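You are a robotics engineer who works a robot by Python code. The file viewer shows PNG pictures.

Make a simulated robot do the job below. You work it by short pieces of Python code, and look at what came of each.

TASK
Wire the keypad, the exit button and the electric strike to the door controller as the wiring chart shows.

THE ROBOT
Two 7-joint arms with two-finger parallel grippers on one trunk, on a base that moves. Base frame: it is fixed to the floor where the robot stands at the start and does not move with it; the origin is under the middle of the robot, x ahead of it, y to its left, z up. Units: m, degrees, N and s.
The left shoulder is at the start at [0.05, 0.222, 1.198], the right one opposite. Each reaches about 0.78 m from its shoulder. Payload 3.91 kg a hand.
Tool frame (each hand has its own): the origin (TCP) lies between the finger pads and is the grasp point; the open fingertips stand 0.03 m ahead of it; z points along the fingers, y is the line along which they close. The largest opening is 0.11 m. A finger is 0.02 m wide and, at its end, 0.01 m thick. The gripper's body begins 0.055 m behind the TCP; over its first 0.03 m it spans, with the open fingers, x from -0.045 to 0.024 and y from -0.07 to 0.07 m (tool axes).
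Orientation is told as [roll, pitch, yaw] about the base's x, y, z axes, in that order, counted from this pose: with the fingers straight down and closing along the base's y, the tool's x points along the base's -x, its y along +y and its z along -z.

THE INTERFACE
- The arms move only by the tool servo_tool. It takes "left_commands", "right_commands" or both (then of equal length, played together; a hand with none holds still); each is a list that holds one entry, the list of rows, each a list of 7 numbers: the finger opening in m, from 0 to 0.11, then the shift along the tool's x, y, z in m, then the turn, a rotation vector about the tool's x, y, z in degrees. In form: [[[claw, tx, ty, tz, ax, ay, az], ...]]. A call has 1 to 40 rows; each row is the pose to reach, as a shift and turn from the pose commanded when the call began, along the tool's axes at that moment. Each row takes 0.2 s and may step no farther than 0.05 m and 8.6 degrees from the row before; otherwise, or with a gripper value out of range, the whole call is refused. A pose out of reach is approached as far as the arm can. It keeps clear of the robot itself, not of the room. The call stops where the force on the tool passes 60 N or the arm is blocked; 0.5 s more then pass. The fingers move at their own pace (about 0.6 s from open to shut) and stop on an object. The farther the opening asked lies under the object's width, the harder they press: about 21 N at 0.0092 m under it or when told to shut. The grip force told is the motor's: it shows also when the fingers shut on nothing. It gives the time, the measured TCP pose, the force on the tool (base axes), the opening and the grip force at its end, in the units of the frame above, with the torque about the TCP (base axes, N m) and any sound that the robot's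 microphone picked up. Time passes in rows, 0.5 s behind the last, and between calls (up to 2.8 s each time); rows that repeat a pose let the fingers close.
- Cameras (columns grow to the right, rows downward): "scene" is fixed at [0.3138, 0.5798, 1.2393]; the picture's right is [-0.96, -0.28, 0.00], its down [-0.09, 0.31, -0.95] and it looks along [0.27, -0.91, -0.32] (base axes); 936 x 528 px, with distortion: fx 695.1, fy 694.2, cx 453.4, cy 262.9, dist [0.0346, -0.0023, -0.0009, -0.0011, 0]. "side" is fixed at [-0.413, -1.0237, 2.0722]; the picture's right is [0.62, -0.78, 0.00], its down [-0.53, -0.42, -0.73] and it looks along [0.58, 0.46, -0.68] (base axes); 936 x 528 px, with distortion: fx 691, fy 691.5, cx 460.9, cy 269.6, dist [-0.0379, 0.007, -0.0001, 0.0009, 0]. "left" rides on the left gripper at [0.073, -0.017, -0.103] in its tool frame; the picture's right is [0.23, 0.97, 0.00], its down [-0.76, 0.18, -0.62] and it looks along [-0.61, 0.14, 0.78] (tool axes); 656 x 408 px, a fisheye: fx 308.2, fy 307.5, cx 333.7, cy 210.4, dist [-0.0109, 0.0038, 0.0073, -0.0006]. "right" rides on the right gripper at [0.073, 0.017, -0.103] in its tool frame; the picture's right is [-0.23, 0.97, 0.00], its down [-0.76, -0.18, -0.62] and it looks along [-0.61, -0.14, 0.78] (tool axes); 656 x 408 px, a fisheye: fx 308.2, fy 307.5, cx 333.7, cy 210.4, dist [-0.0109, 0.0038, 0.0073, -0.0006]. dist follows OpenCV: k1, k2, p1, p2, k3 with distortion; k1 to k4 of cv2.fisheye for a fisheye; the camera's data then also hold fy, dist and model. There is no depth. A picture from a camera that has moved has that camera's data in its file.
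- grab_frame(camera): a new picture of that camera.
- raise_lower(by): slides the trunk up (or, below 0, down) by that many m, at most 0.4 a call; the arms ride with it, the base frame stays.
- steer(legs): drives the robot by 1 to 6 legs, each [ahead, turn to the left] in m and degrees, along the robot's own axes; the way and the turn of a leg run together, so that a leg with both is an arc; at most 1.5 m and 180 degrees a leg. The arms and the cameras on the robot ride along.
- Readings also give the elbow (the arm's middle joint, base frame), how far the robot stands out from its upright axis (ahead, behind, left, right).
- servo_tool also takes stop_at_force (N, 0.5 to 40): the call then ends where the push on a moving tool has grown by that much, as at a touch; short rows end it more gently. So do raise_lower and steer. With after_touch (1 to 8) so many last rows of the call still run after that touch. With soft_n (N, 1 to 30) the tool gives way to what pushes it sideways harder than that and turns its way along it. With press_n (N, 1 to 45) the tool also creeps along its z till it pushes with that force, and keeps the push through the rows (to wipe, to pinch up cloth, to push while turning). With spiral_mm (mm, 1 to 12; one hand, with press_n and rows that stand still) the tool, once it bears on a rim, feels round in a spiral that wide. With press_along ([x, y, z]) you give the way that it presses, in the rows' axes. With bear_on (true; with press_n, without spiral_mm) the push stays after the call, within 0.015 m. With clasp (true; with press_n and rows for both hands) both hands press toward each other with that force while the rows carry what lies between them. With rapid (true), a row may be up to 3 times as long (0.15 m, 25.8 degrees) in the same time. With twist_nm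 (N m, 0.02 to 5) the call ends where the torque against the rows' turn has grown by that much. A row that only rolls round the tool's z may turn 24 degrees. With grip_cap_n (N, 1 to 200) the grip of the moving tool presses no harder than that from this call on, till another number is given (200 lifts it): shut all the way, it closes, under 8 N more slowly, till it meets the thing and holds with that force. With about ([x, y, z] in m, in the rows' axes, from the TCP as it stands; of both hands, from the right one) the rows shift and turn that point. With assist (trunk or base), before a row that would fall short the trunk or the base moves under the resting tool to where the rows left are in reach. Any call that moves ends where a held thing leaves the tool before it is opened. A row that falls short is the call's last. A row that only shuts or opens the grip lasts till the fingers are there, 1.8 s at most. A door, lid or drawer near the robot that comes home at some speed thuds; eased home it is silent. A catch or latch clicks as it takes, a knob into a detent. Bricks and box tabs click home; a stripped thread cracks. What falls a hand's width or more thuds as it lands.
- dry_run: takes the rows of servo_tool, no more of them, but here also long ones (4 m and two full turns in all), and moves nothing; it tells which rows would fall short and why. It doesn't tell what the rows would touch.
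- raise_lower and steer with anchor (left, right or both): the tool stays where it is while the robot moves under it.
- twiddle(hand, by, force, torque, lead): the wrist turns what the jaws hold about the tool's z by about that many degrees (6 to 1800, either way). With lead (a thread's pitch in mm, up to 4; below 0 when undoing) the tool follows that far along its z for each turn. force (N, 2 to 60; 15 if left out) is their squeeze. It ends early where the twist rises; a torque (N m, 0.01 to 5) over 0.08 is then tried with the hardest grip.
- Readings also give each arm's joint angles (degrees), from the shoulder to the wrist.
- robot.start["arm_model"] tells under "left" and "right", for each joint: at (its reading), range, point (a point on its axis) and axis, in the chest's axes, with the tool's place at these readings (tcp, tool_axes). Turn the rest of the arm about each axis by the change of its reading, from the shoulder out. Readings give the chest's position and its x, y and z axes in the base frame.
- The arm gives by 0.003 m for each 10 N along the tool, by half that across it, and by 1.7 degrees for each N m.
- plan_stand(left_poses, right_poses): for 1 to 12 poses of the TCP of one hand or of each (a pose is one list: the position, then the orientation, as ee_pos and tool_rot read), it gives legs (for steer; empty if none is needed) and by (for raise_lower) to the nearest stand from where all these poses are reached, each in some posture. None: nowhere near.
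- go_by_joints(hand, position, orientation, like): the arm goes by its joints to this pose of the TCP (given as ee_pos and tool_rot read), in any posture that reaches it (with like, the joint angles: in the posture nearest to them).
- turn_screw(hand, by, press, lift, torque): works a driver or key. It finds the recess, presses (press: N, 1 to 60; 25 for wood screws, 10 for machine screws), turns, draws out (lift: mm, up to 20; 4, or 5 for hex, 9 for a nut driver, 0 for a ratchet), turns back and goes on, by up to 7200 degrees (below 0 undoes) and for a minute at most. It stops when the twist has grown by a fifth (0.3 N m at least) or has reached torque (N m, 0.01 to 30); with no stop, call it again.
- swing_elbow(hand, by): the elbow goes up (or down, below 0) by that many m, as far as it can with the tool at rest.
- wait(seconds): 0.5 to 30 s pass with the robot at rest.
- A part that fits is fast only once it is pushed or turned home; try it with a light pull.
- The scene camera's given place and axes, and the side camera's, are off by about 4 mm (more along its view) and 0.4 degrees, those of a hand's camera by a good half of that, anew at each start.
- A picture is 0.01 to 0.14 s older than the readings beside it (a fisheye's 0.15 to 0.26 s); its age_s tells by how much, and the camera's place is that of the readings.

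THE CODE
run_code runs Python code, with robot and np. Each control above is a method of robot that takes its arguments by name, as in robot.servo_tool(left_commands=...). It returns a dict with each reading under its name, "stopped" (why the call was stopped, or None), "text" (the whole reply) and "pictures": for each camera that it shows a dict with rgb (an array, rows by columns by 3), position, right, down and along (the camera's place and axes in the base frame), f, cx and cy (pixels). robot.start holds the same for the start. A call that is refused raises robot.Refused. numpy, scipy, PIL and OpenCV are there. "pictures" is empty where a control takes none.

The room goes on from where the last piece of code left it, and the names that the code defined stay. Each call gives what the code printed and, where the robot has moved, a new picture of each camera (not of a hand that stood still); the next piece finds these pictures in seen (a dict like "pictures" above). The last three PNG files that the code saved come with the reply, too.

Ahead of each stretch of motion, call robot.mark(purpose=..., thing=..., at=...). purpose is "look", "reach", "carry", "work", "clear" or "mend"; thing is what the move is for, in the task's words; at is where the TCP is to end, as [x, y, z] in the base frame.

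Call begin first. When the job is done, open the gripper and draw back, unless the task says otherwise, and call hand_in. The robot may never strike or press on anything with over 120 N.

Request:
begin()

```text
The code runs in /workdir/runs/start0.
time: 0.0
left_ee_pos: [0.3973, -0.0714, 1.1575]
left_tool_rot: [0.0, 0.0, 0.1]
left_contact_force: [0.9, 0.3, -0.4]
left_moment: [0.01, 0.01, 0.02]
left_gripper_width: 0.1098
left_grip_force: 0.0
left_joint angles: [108.6, 0.6, -84.2, 78.7, -72.7, 99.2, -99.4]
left_elbow: [0.3325, 0.2042, 1.296]
right_ee_pos: [0.3349, -0.4717, 1.1255]
right_tool_rot: [0.0, -0.1, 0.0]
right_contact_force: [0.5, 0.3, -0.5]
right_moment: [0.0, 0.02, 0.0]
right_gripper_width: 0.11
right_grip_force: 0.0
right_joint angles: [36.0, 87.7, -11.7, 102.9, 93.7, -114.1, 14.7]
right_elbow: [0.0738, -0.5194, 1.1989]
trunk travel left (down, up): [-0.44, 0.042]
robot x, y, heading: [0.0006, -0.0003, 0.2]
stands out: [0.442, 0.293, 0.293, 0.574]
chest position: [-0.0001, 0.0003, 1.199]
chest axes: [[1.0, 0.0, 0.0], [0.0, 1.0, 0.0], [0.0, 0.0, 1.0]]
at 0 s; pictures: scene, right, left, side
```

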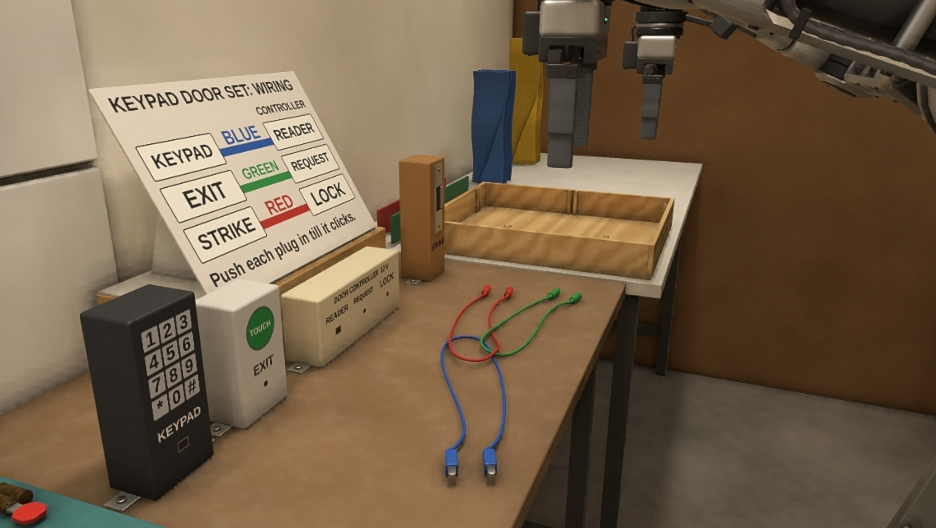

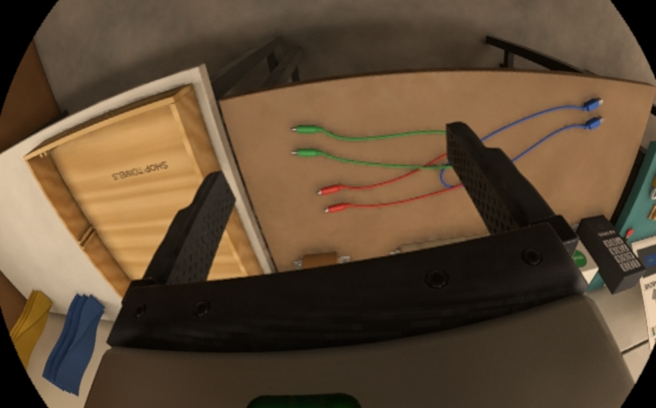

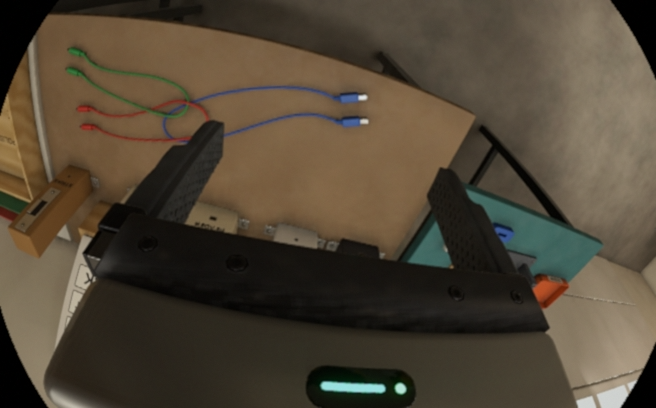

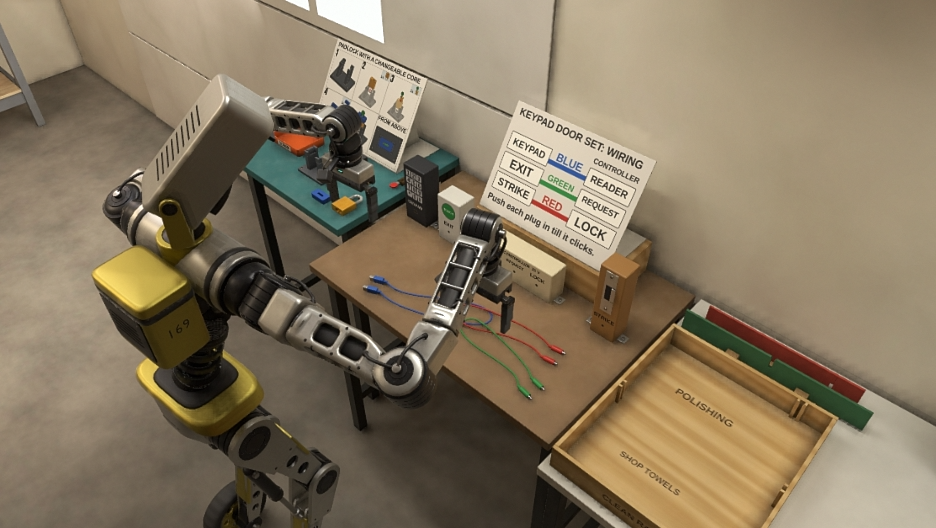

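```python
from PIL import Image
import cv2, json
S=robot.start
print(S.keys())
for k,v in S['pictures'].items():
    print(k,{a:(b if a!='rgb' else b.shape) for a,b in v.items()})
    Image.fromarray(v['rgb']).save(f'start_{k}.png')
print(S['arm_model'])
def crop(p,box,s,name):
    im=Image.fromarray(p['rgb']).crop(box)
    im=im.resize((int(im.width*s),int(im.height*s)),Image.BICUBIC); im.save(name)
crop(S['pictures']['scene'],(60,260,420,520),4,'a.png')
crop(S['pictures']['scene'],(380,250,620,500),5,'b.png')
crop(S['pictures']['side'],(340,140,680,420),4,'c.png')
```

```text
dict_keys(['stopped', 'text', 'time', 'left_ee_pos', 'left_tool_rot', 'left_contact_force', 'left_moment', 'left_gripper_width', 'left_grip_force', 'left_joint angles', 'left_elbow', 'right_ee_pos', 'right_tool_rot', 'right_contact_force', 'right_moment', 'right_gripper_width', 'right_grip_force', 'right_joint angles', 'right_elbow', 'trunk travel left (down, up)', 'robot x, y, heading', 'stands out', 'chest position', 'chest axes', 'pictures', 'arm_model'])
scene {'position': array([0.3138, 0.5798, 1.2393]), 'right': array([-0.9587, -0.2844,  0.    ]), 'down': array([-0.0921,  0.3104, -0.9461]), 'along': array([ 0.2691, -0.9071, -0.3238]), 'f': 695.1, 'cx': 453.4, 'cy': 262.9, 'fy': 694.2, 'dist': array([ 0.0346, -0.0023, -0.0009, -0.0011,  0.    ]), 'model': 'radial', 'age_s': 0.094, 'rgb': (528, 936, 3)}
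right {'position': array([ 0.2602, -0.4557,  1.2298]), 'right': array([2.282e-01, 9.736e-01, 4.000e-04]), 'down': array([ 0.7612, -0.1787,  0.6234]), 'along': array([ 0.607 , -0.142 , -0.7819]), 'f': 308.2, 'cx': 333.7, 'cy': 210.4, 'fy': 307.5, 'dist': array([-0.0109,  0.0038,  0.0073, -0.0006]), 'model': 'fisheye', 'age_s': 0.212, 'rgb': (408, 656, 3)}
left {'position': array([ 0.324 , -0.0878,  1.2611]), 'right': array([-2.279e-01,  9.737e-01, -3.000e-04]), 'down': array([0.7618, 0.1785, 0.6226]), 'along': array([ 0.6063,  0.1416, -0.7825]), 'f': 308.2, 'cx': 333.7, 'cy': 210.4, 'fy': 307.5, 'dist': array([-0.0109,  0.0038,  0.0073, -0.0006]), 'model': 'fisheye', 'age_s': 0.214, 'rgb': (408, 656, 3)}
side {'position': array([-0.413 , -1.0237,  2.0722]), 'right': array([ 0.6205, -0.7842,  0.    ]), 'down': array([-0.5319, -0.4209, -0.7348]), 'along': array([ 0.5762,  0.456 , -0.6783]), 'f': 691.0, 'cx': 460.9, 'cy': 269.6, 'fy': 691.5, 'dist': array([-0.0379,  0.007 , -0.0001,  0.0009,  0.    ]), 'model': 'radial', 'age_s': 0.103, 'rgb': (528, 936, 3)}
{'left': {'at': [108.56, 0.58, -84.17, 78.74, -72.72, 99.16, -99.39], 'range': [[-66.0, 170.0], [-23.0, 147.0], [-147.0, 147.0], [2.0, 144.0], [-164.0, 164.0], [-115.0, 115.0], [-172.0, 172.0]], 'point': [[0.05, 0.1578, 0.0], [0.05, 0.2222, 0.0], [0.1346, 0.2232, 0.0284], [0.3316, 0.2054, 0.0967], [0.3653, 0.1197, 0.1173], [0.3972, -0.0709, 0.1486], [0.3972, -0.071, 0.0936]], 'axis': [[0.0, -1.0, 0.0], [-0.3184, 0.0, 0.948], [-0.9479, -0.0102, -0.3184], [0.3177, -0.1016, -0.9427], [-0.1628, 0.9736, -0.1598], [0.9863, 0.1648, -0.0004], [0.0004, 0.0006, 1.0]], 'slides': [False, False, False, False, False, False, False], 'tcp': [0.3971, -0.071, -0.0414], 'tool_axes': [[-1.0, -0.0016, 0.0004], [-0.0016, 1.0, -0.0006], [-0.0004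, -0.0006, -1.0]]}, 'right': {'at': [36.0, 87.66, -11.73, 102.86, 93.72, -114.08, 14.66], 'range': [[-66.0, 170.0], [-23.0, 147.0], [-147.0, 147.0], [2.0, 144.0], [-164.0, 164.0], [-115.0, 115.0], [-172.0, 172.0]], 'point': [[0.05, -0.1578, 0.0], [0.05, -0.2222, 0.0], [0.0521, -0.3114, -0.003], [0.0754, -0.5194, -0.0016], [0.1613, -0.5176, 0.0372], [0.3343, -0.4725, 0.1171], [0.3343, -0.4725, 0.0621]], 'axis': [[0.0, -1.0, 0.0], [-0.8091, 0.0, -0.5877], [0.024, -0.9992, -0.0331], [-0.4105, -0.04, 0.911], [0.8833, 0.2304, 0.4082], [0.2524, -0.9676, 0.0], [0.0001, 0.0001, -1.0]], 'slides': [False, False, False, False, False, False, False], 'tcp': [0.3343, -0.4725, -0.0729], 'tool_axes': [[-1.0, 0.0007, -0.0001], [0.0007, 1.0, 0.0001], [0.0001, 0.0001, -1.0]]}}
at 0 s; pictures: a.png, b.png, c.png
```

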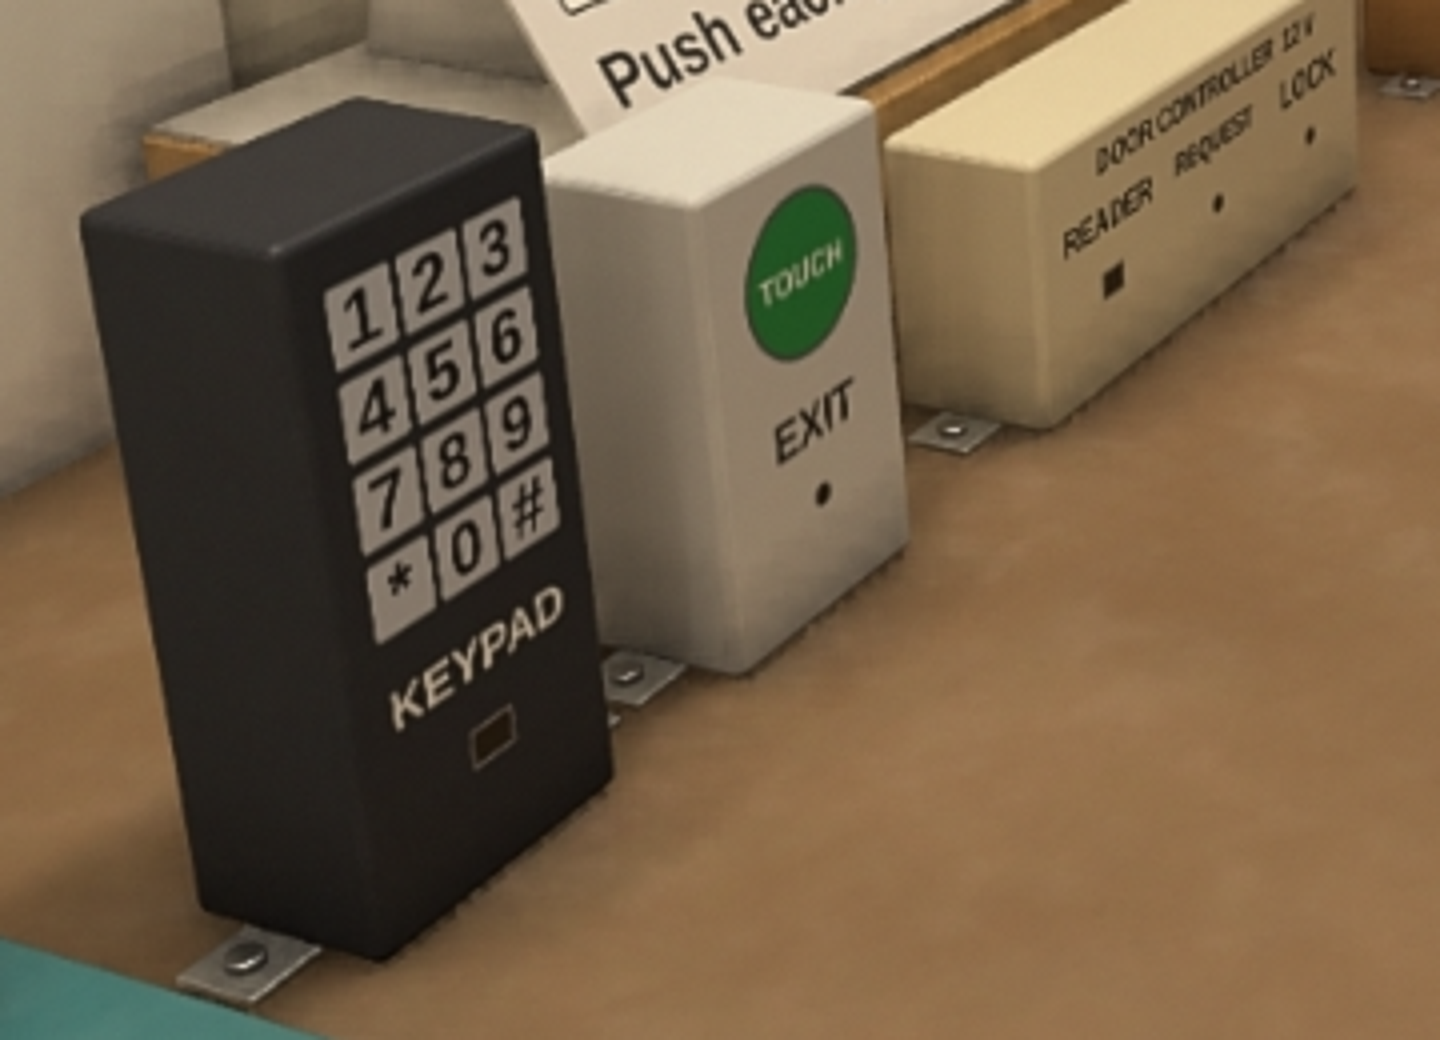

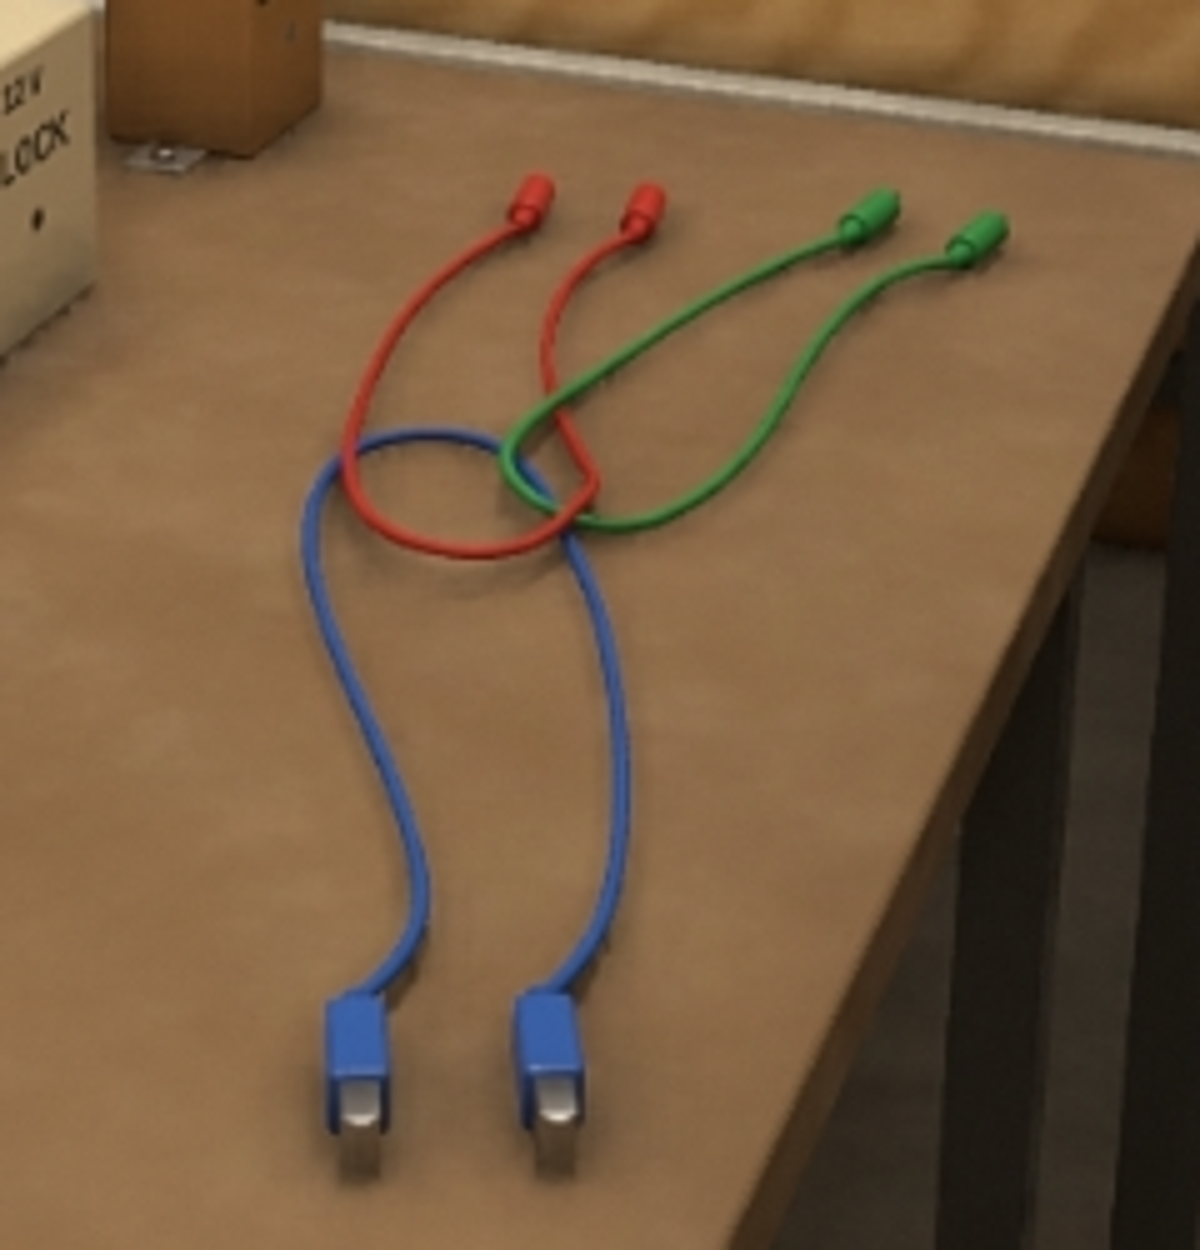

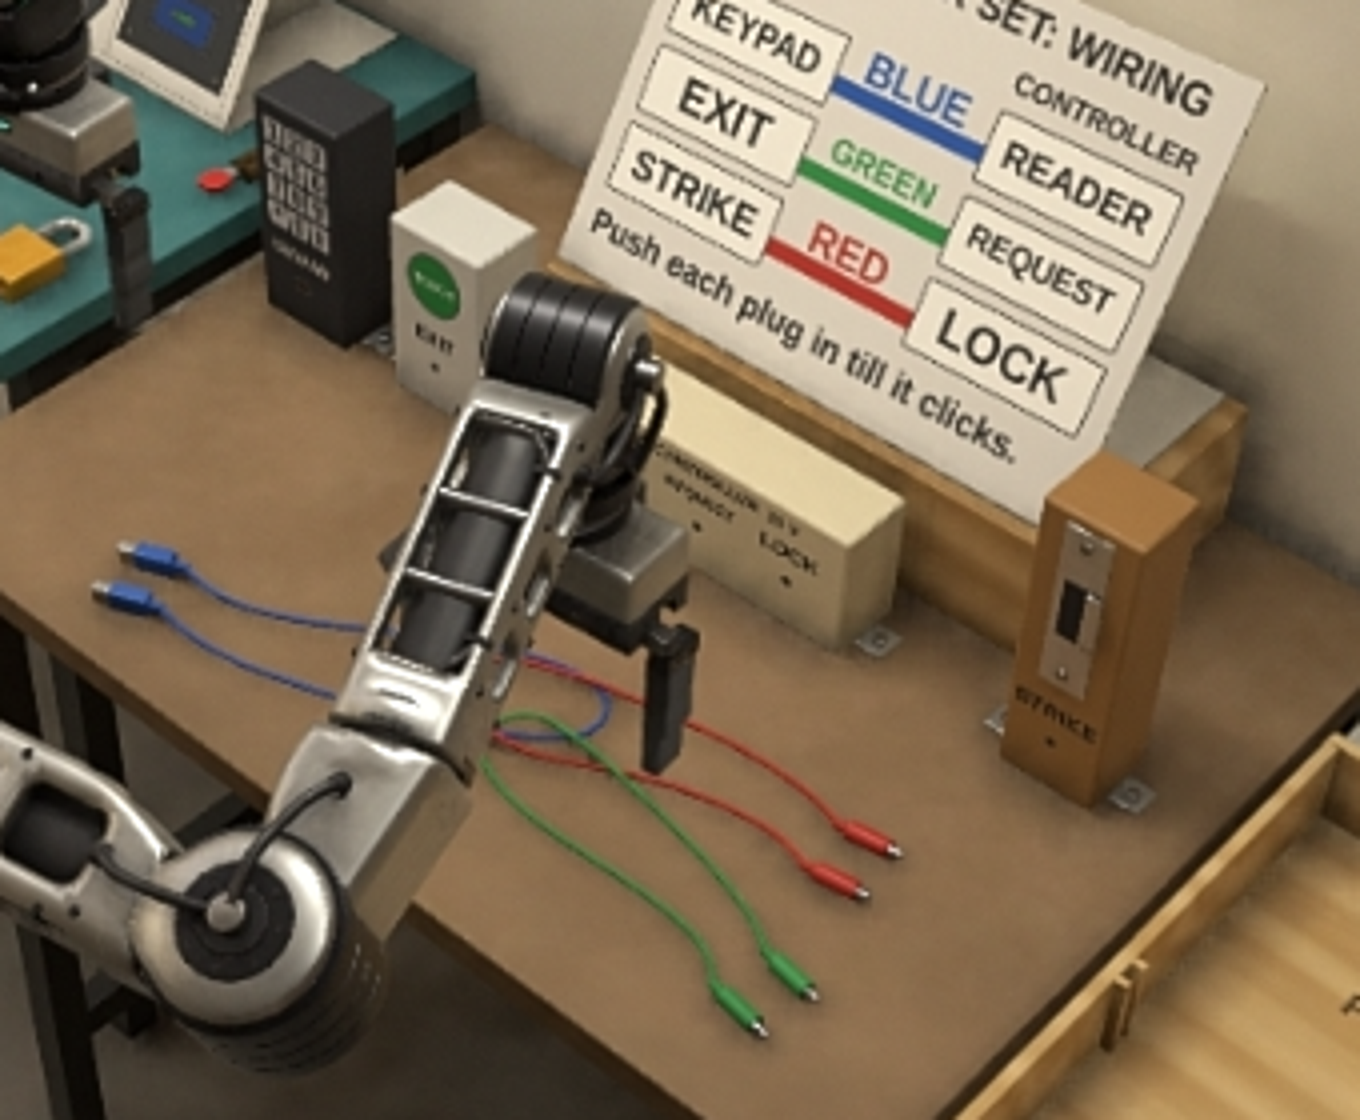

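```python
from scipy.spatial.transform import Rotation as Rot
from scipy.optimize import least_squares
def camR(p): return np.array([p['right'],p['down'],p['along']])
def Kmat(p): return np.array([[p['f'],0,p['cx']],[0,p['fy'],p['cy']],[0,0,1.]])
def ray(p,uv):
    uv=np.array(uv,float).reshape(-1,1,2)
    if p['model']=='fisheye':
        n=cv2.fisheye.undistortPoints(uv,Kmat(p),np.array(p['dist'],float).reshape(4,1))
    else:
        n=cv2.undistortPoints(uv,Kmat(p),np.array(p['dist'],float))
    n=n.reshape(-1,2); d=np.c_[n,np.ones(len(n))]@camR(p)
    d/=np.linalg.norm(d,axis=1,keepdims=True)
    return d[0] if len(d)==1 else d
def proj(p,X):
    X=np.array(X,float).reshape(-1,3); c=(X-p['position'])@camR(p).T
    if p['model']=='fisheye':
        r=np.hypot(c[:,0],c[:,1]); th=np.arctan2(r,c[:,2]); k=p['dist']
        td=th*(1+k[0]*th**2+k[1]*th**4+k[2]*th**6+k[3]*th**8)
        s=td/np.maximum(r,1e-12)
        uv=np.c_[p['f']*c[:,0]*s+p['cx'],p['fy']*c[:,1]*s+p['cy']]
    else:
        uv=cv2.projectPoints(c.reshape(-1,1,3),np.zeros(3),np.zeros(3),Kmat(p),np.array(p['dist'],float))[0].reshape(-1,2)
    return uv[0] if len(uv)==1 else uv
def tri(obs):
    A=np.zeros((3,3));b=np.zeros(3)
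    for p,uv in obs:
        d=ray(p,uv);M=np.eye(3)-np.outer(d,d);A+=M;b+=M@p['position']
    X=np.linalg.solve(A,b)
    return X,[np.round(proj(p,X)-np.array(uv),1) for p,uv in obs]
def onz(p,uv,z):
    d=ray(p,uv);return p['position']+d*(z-p['position'][2])/d[2]
from PIL import ImageDraw
def zoom(p,box,s,name,grid=10,pts=None,gain=1.0):
    a=np.clip(p['rgb'].astype(float)*gain,0,255).astype(np.uint8)
    im=Image.fromarray(a).crop(box)
    im=im.resize((int(im.width*s),int(im.height*s)),Image.BICUBIC)
    d=ImageDraw.Draw(im)
    if grid:
        for x in range((box[0]//grid+1)*grid,box[2],grid):
            X=(x-box[0]+.5)*s; d.line([(X,0),(X,8)],fill=(255,255,0)); d.text((X+2,8),str(x),fill=(255,255,0))
        for y in range((box[1]//grid+1)*grid,box[3],grid):
            Y=(y-box[1]+.5)*s; d.line([(0,Y),(8,Y)],fill=(255,255,0)); d.text((10,Y-5),str(y),fill=(255,255,0))
    if pts is not None:
        for q in np.array(pts).reshape(-1,2):
            X=(q[0]-box[0]+.5)*s;Y=(q[1]-box[1]+.5)*s
            d.line([(X-5,Y),(X+5,Y)],fill=(255,0,255));d.line([(X,Y-5),(X,Y+5)],fill=(255,0,255))
    if name: im.save(name)
    return im
P0=S['pictures']
zoom(P0['left'],(50,30,400,180),4,'a.png',20)
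zoom(P0['right'],(280,80,630,280),4,'b.png',20)
zoom(P0['left'],(0,150,420,290),3.5,'c.png',20)
```

```text
at 0 s; pictures: a.png, b.png, c.png
```

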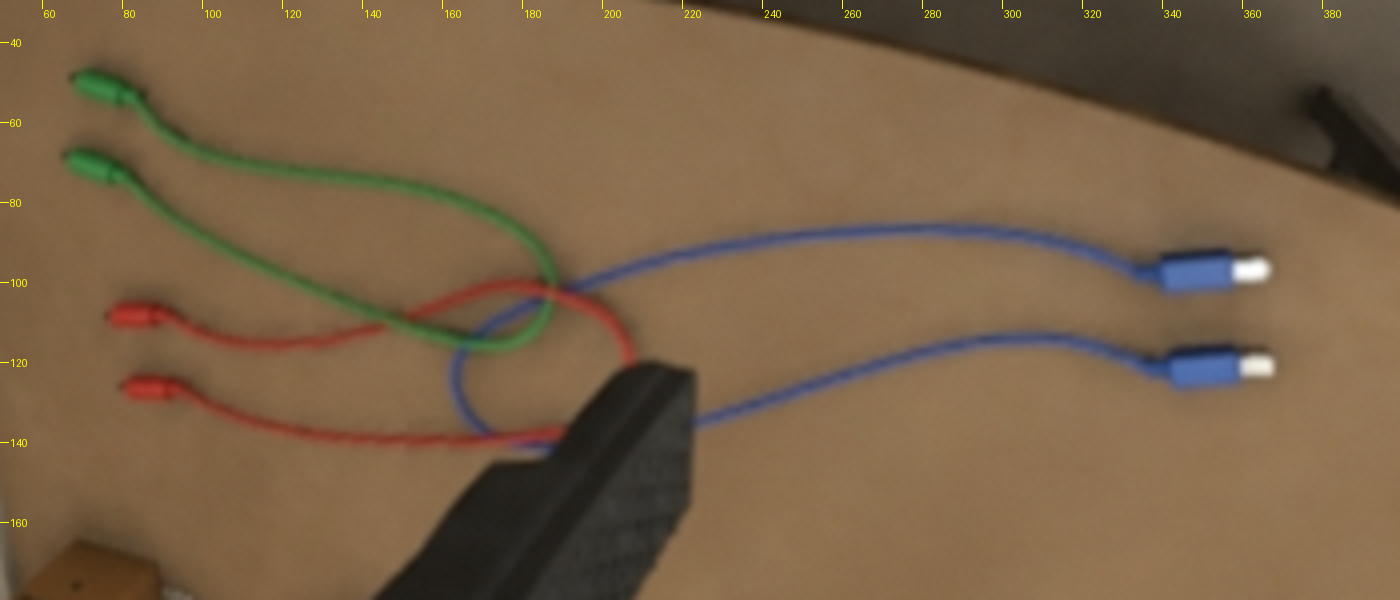

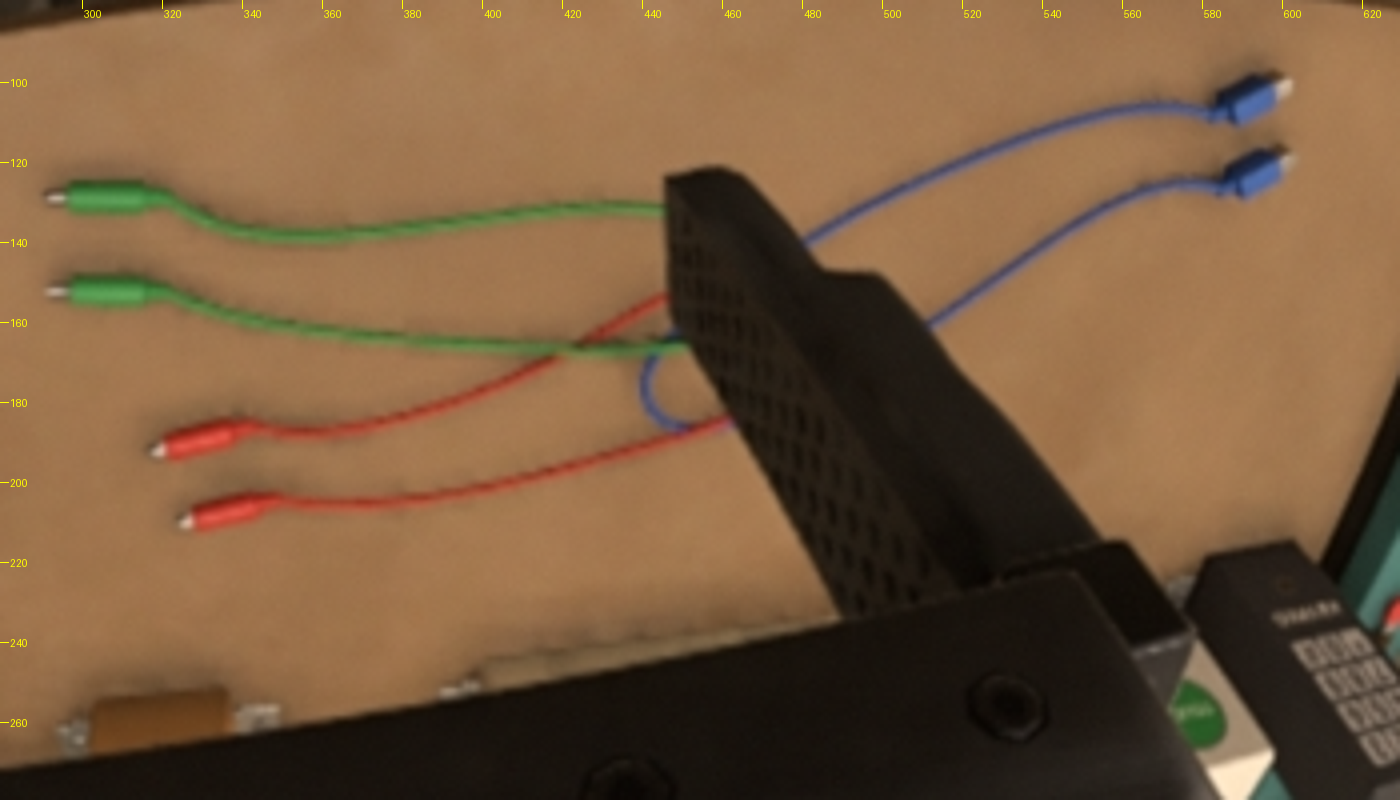

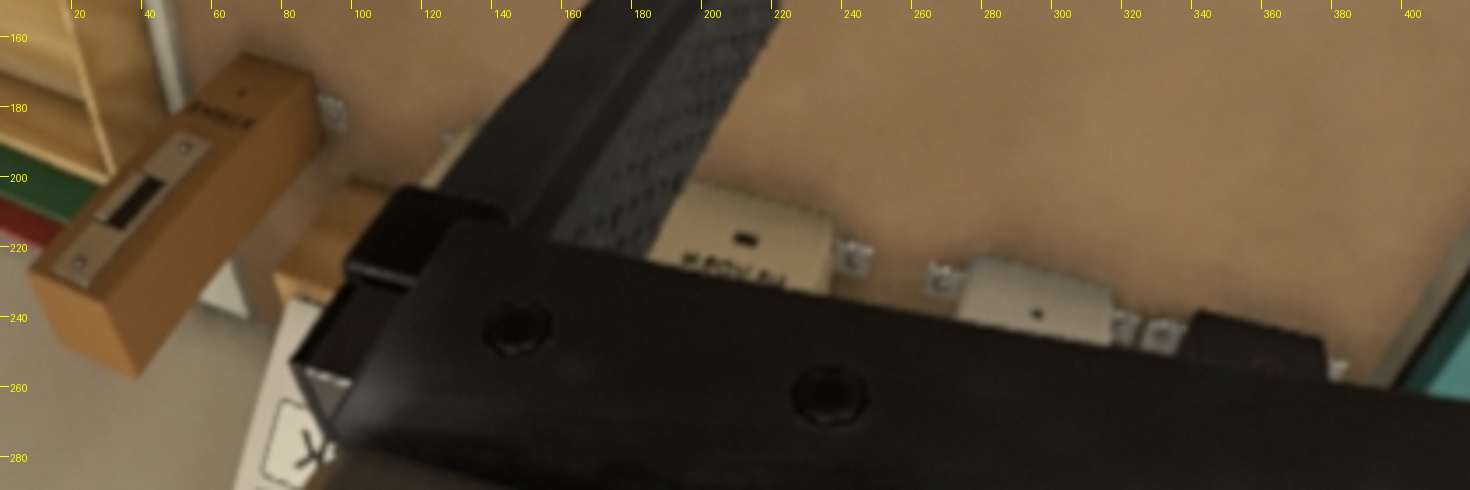

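```python
sc,sd,L,R=P0['scene'],P0['side'],P0['left'],P0['right']
def z2p(box,s,x,y): return (box[0]+x/s-.5, box[1]+y/s-.5)
A=lambda x,y:z2p((60,260),4,x,y)
B=lambda x,y:z2p((380,250),5,x,y)
C=lambda x,y:z2p((340,140),4,x,y)
La=lambda x,y:z2p((50,30),4,x,y)
Rb=lambda x,y:z2p((280,80),4,x,y)
Lc=lambda x,y:z2p((0,150),3.5,x,y)
obs={
'keypad':[('scene',A(493,737)),('side',C(303,292)),('right',Rb(1286,584))],
'exit':[('scene',A(823,493)),('side',C(435,367)),('left',Lc(1037,313))],
'reader':[('scene',A(1113,280)),('left',Lc(746,239))],
'request':[('scene',A(1218,203)),('side',C(697,526))],
'lock':[('scene',A(1310,135)),('side',C(786,581))],
'strike':[('scene',B(291,33)),('side',C(1050,742)),('left',Lc(242,92))],
'g1':[('scene',B(984,235)),('side',C(734,1004)),('left',La(100,85)),('right',Rb(107,197))],
'g2':[('scene',B(876,212)),('side',C(789,972)),('left',La(91,164)),('right',Rb(107,292))],
'r1':[('scene',B(645,205)),('side',C(833,880)),('left',La(133,315)),('right',Rb(196,440))],
'r2':[('scene',B(532,197)),('side',C(867,838)),('left',La(147,388)),('right',Rb(225,512))],
'b1':[('scene',B(549,1050)),('side',C(130,598)),('left',La(1197,273)),('right',Rb(1249,99))],
'b2':[('scene',B(358,1055)),('side',C(155,559)),('left',La(1205,369)),('right',Rb(1254,174))],
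}
for k,o in obs.items():
    X,r=tri([(P0[c],uv) for c,uv in o]); print(k,X.round(4),r)
zoom(sc,(390,140,470,300),7,'a.png',10)
zoom(sc,(430,435,510,495),14,'b.png',10)
```

```text
keypad [0.7505 0.0697 0.8356] [array([ 0.9, -0.5]), array([-1. , -1.6]), array([-1.7, -0.8])]
exit [ 0.7394 -0.0659  0.8351] [array([-0.3, -0.2]), array([-0.2,  0.2]), array([-0.1,  0.1])]
reader [ 0.724  -0.2313  0.8346] [array([-0.2, -0.2]), array([ 0. , -0.3])]
request [ 0.7173 -0.3055  0.8357] [array([-0.8, -0.8]), array([-0.3,  0.6])]
lock [ 0.7102 -0.3805  0.8356] [array([-0.7, -0.7]), array([-0.3,  0.6])]
strike [ 0.6909 -0.5856  0.8359] [array([-0.5, -1.2]), array([-0.4,  1. ]), array([0.4, 0.2])]
g1 [ 0.4288 -0.5359  0.8052] [array([-1.2, -2. ]), array([-0.5,  1.6]), array([0.5, 0.3]), array([ 0.7, -0.3])]
g2 [ 0.4674 -0.5472  0.8048] [array([-1.3, -1.8]), array([-0.6,  1.5]), array([0.3, 0.4]), array([ 0.4, -0.5])]
r1 [ 0.5437 -0.5297  0.8044] [array([-0.4, -1.3]), array([0.2, 0.8]), array([0.3, 0.2]), array([ 0.7, -0.6])]
r2 [ 0.5837 -0.5274  0.8042] [array([-0.5, -1.4]), array([-0.1,  0.8]), array([0.5, 0.4]), array([ 0.2, -0.7])]
b1 [ 0.4573 -0.0328  0.8068] [array([-1.2, -1.7]), array([-1.4, -0.4]), array([ 0.3, -0.4]), array([-1.9,  0.2])]
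b2 [ 0.4956 -0.02    0.8064] [array([-1.3, -1.5]), array([-1.1, -0.5]), array([ 0.2, -0.5]), array([-1.6, -0.2])]
at 0 s; pictures: a.png, b.png
```

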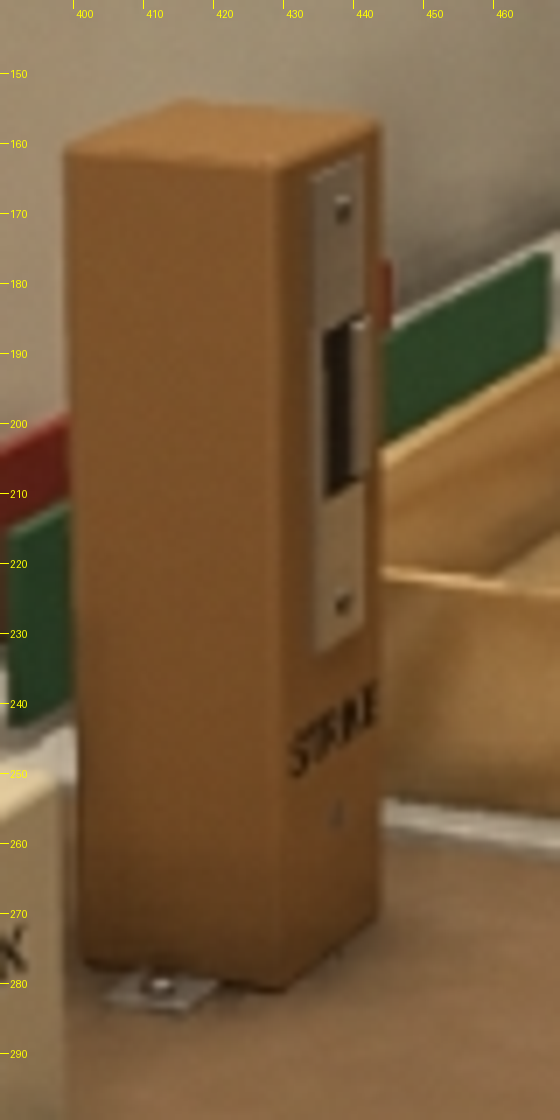

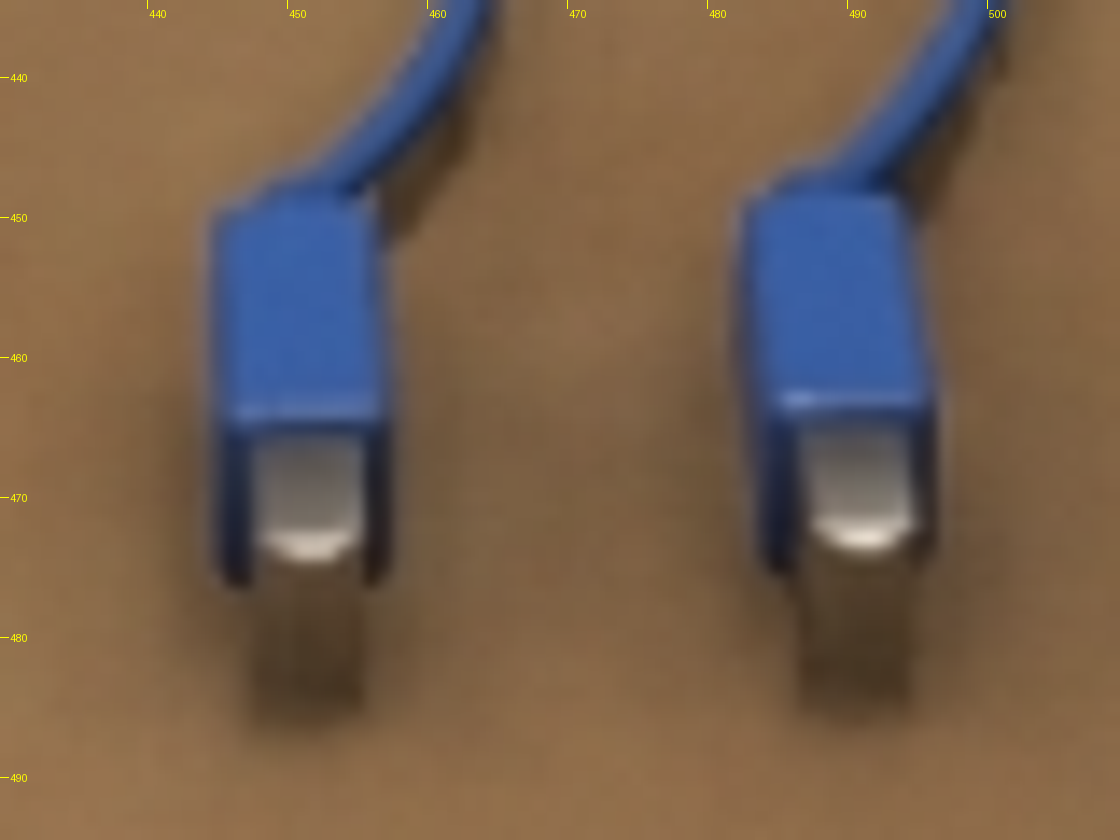

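```python
yawF=np.radians(-5.2); nF=np.array([np.cos(yawF),np.sin(yawF),0]); tF=np.array([-nF[1],nF[0],0])
def onplane(p,uv,X0,n):
    d=ray(p,uv);return p['position']+d*((X0-p['position'])@n)/(d@n)
# average several frames to cut grain
def avg(cam,n=6):
    ps=[robot.grab_frame(camera=cam)['pictures'][cam] for i in range(n)]
    p=dict(ps[-1]); p['rgb']=np.mean([q['rgb'].astype(float) for q in ps],axis=0); return p
sc2=avg('scene'); sd2=avg('side')
ims=[zoom(sc2,(168,430,198,460),20,None,5,gain=2.5),zoom(sc2,(323,315,353,345),20,None,5)]
def hcat(ims,name):
    W=sum(i.width for i in ims);H=max(i.height for i in ims);o=Image.new('RGB',(W,H));x=0
    for i in ims:o.paste(i,(x,0));x+=i.width
    o.save(name)
hcat(ims,'a.png')
zoom(sc2,(435,440,505,495),18,'b.png',5,gain=1.6)
zoom(sd2,(355,268,395,300),25,'c.png',5,gain=1.3)
for uv in [(625,285),(515,527)]: print(onz(sc,uv,0.80).round(3))
for uv in [(310,264),(548,446),(693,293)]: print(onz(sd,uv,0.80).round(3))
```

```text
[ 0.351 -0.621  0.8  ]
[0.41  0.055 0.8  ]
[0.428 0.17  0.8  ]
[ 0.348 -0.658  0.8  ]
[ 0.975 -0.703  0.8  ]
at 0 s; pictures: a.png, b.png, c.png
```

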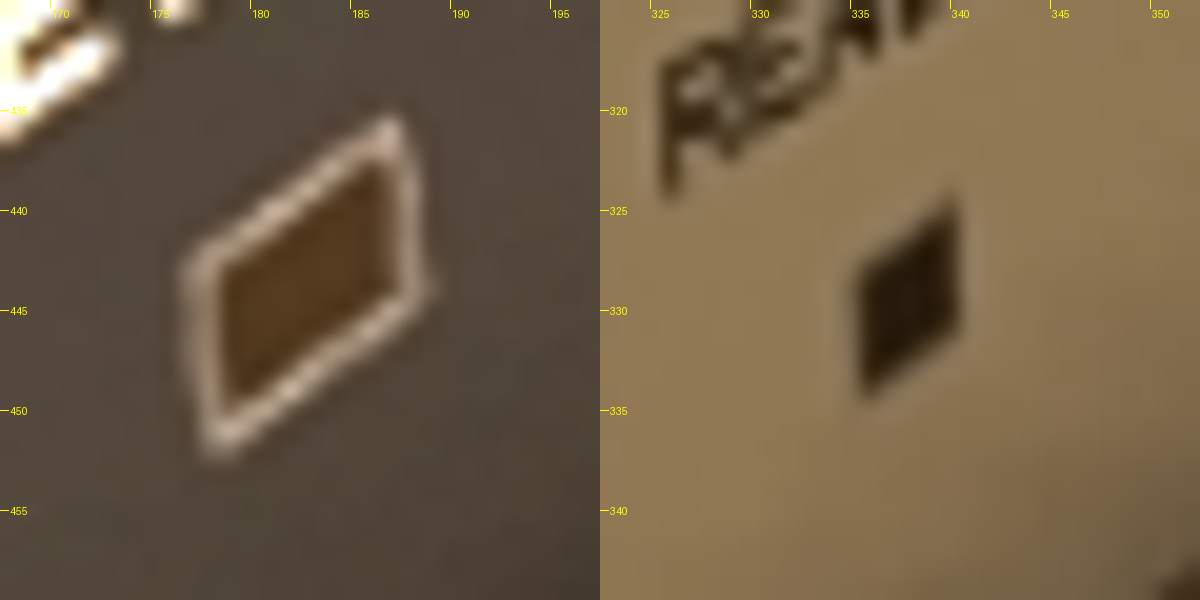

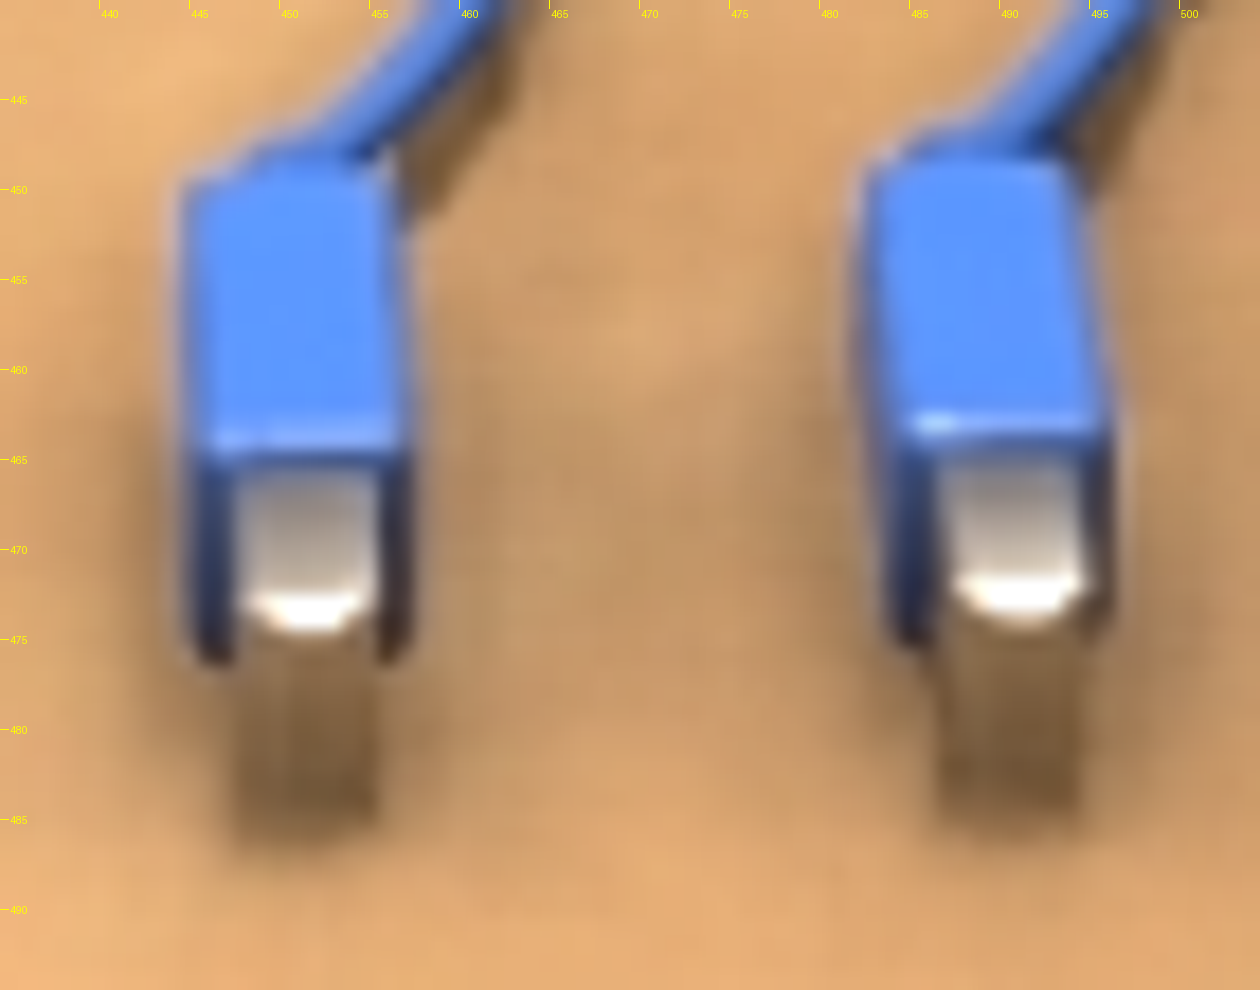

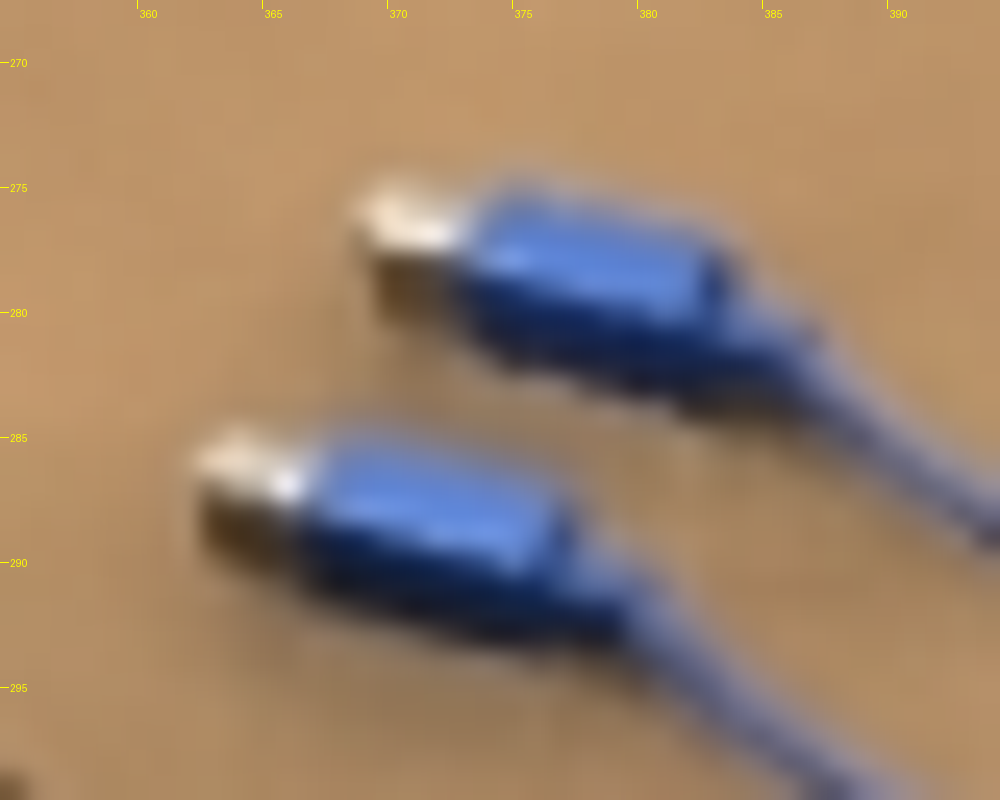

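```python
Xk=np.array([0.7505,0.0697,0.8356]); Xr=np.array([0.724,-0.2313,0.8346])
def fc(X,X0): return np.array([(X-X0)@tF,X[2]-X0[2]])*1000
print('keypad')
for x,y in [(216,270),(222,420),(397,305),(385,148)]:
    print(fc(onplane(sc,z2p((168,430),20,x,y),Xk,nF),Xk).round(1))
print('reader')
for x,y in [(855,272),(862,405),(962,330),(957,195)]:
    print(fc(onplane(sc,z2p((323,315),20,x-600,y),Xr,nF),Xr).round(1))
# blue plug
Bz=lambda x,y:z2p((435,440),18,x,y)
for nm,x,y in [('rearL',183,180),('rearR',390,160),('frontL',195,455),('frontR',410,450)]:
    print(nm,onz(sc,Bz(x,y),0.815).round(4))
Xf=onz(sc,Bz(300,452),0.815); ax=np.array([-0.30,0.954,0])
print('front bottom',onplane(sc,Bz(300,665),Xf,ax).round(4))
print('tip base top',onplane(sc,Bz(235,475),Xf,ax).round(4),onplane(sc,Bz(377,470),Xf,ax).round(4))
for d in (0.012,0.014,0.016):
    print(d,onplane(sc,Bz(305,600),Xf+ax*d,ax).round(4),onplane(sc,Bz(305,835),Xf+ax*d,ax).round(4))
for nm,pt in [('rear',(1163,275)),('front',(1233,270)),('tip',(1271,269)),('rear',(1171,371)),('front',(1241,367)),('tip',(1275,365))]:
    print(nm,onz(L,La(*pt),0.813).round(4))
for nm,pt in [('g1 tip',(46,198)),('front',(68,198)),('rear',(147,197)),('g2 tip',(46,292)),('front',(69,292)),('rear',(146,292)),('r1 tip',(150,453)),('front',(164,449)),('rear',(230,432)),('r2 tip',(178,523)),('front',(192,519)),('rear',(255,504))]:
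    print(nm,onz(R,Rb(*pt),0.8045).round(4))
```

```text
keypad
[6.7 4.4]
[ 7.7 -3.7]
[-4.5 -4.6]
[-5.1  4.3]
reader
[5.7 4.2]
[ 5.8 -5.9]
[-7.8 -5.9]
[-8.1  4.4]
rearL [ 0.5021 -0.0227  0.815 ]
rearR [ 0.491  -0.0281  0.815 ]
frontL [0.4935 0.0027 0.815 ]
frontR [ 0.482  -0.0012  0.815 ]
front bottom [4.879e-01 8.000e-04 8.008e-01]
tip base top [0.4914 0.0019 0.8135] [ 4.837e-01 -5.000e-04  8.138e-01]
0.012 [0.4842 0.0122 0.8138] [0.4842 0.0122 0.7983]
0.014 [0.4836 0.0141 0.8152] [0.4836 0.0141 0.7998]
0.016 [0.483  0.016  0.8167] [0.483  0.016  0.8013]
rear [ 0.4601 -0.0461  0.813 ]
front [ 0.4518 -0.0212  0.813 ]
tip [ 0.4478 -0.0075  0.813 ]
rear [ 0.4979 -0.0337  0.813 ]
front [ 0.4897 -0.0077  0.813 ]
tip [0.4856 0.0049 0.813 ]
g1 tip [ 0.4239 -0.5595  0.8045]
front [ 0.426  -0.5515  0.8045]
rear [ 0.4328 -0.5227  0.8045]
g2 tip [ 0.4624 -0.5714  0.8045]
front [ 0.4647 -0.5626  0.8045]
rear [ 0.4719 -0.5334  0.8045]
r1 tip [ 0.5467 -0.5517  0.8045]
front [ 0.546  -0.5454  0.8045]
rear [ 0.5439 -0.5164  0.8045]
r2 tip [ 0.5861 -0.5495  0.8045]
front [ 0.5853 -0.543   0.8045]
rear [ 0.5835 -0.5142  0.8045]
at 0 s; pictures: none, as the robot has not moved
```

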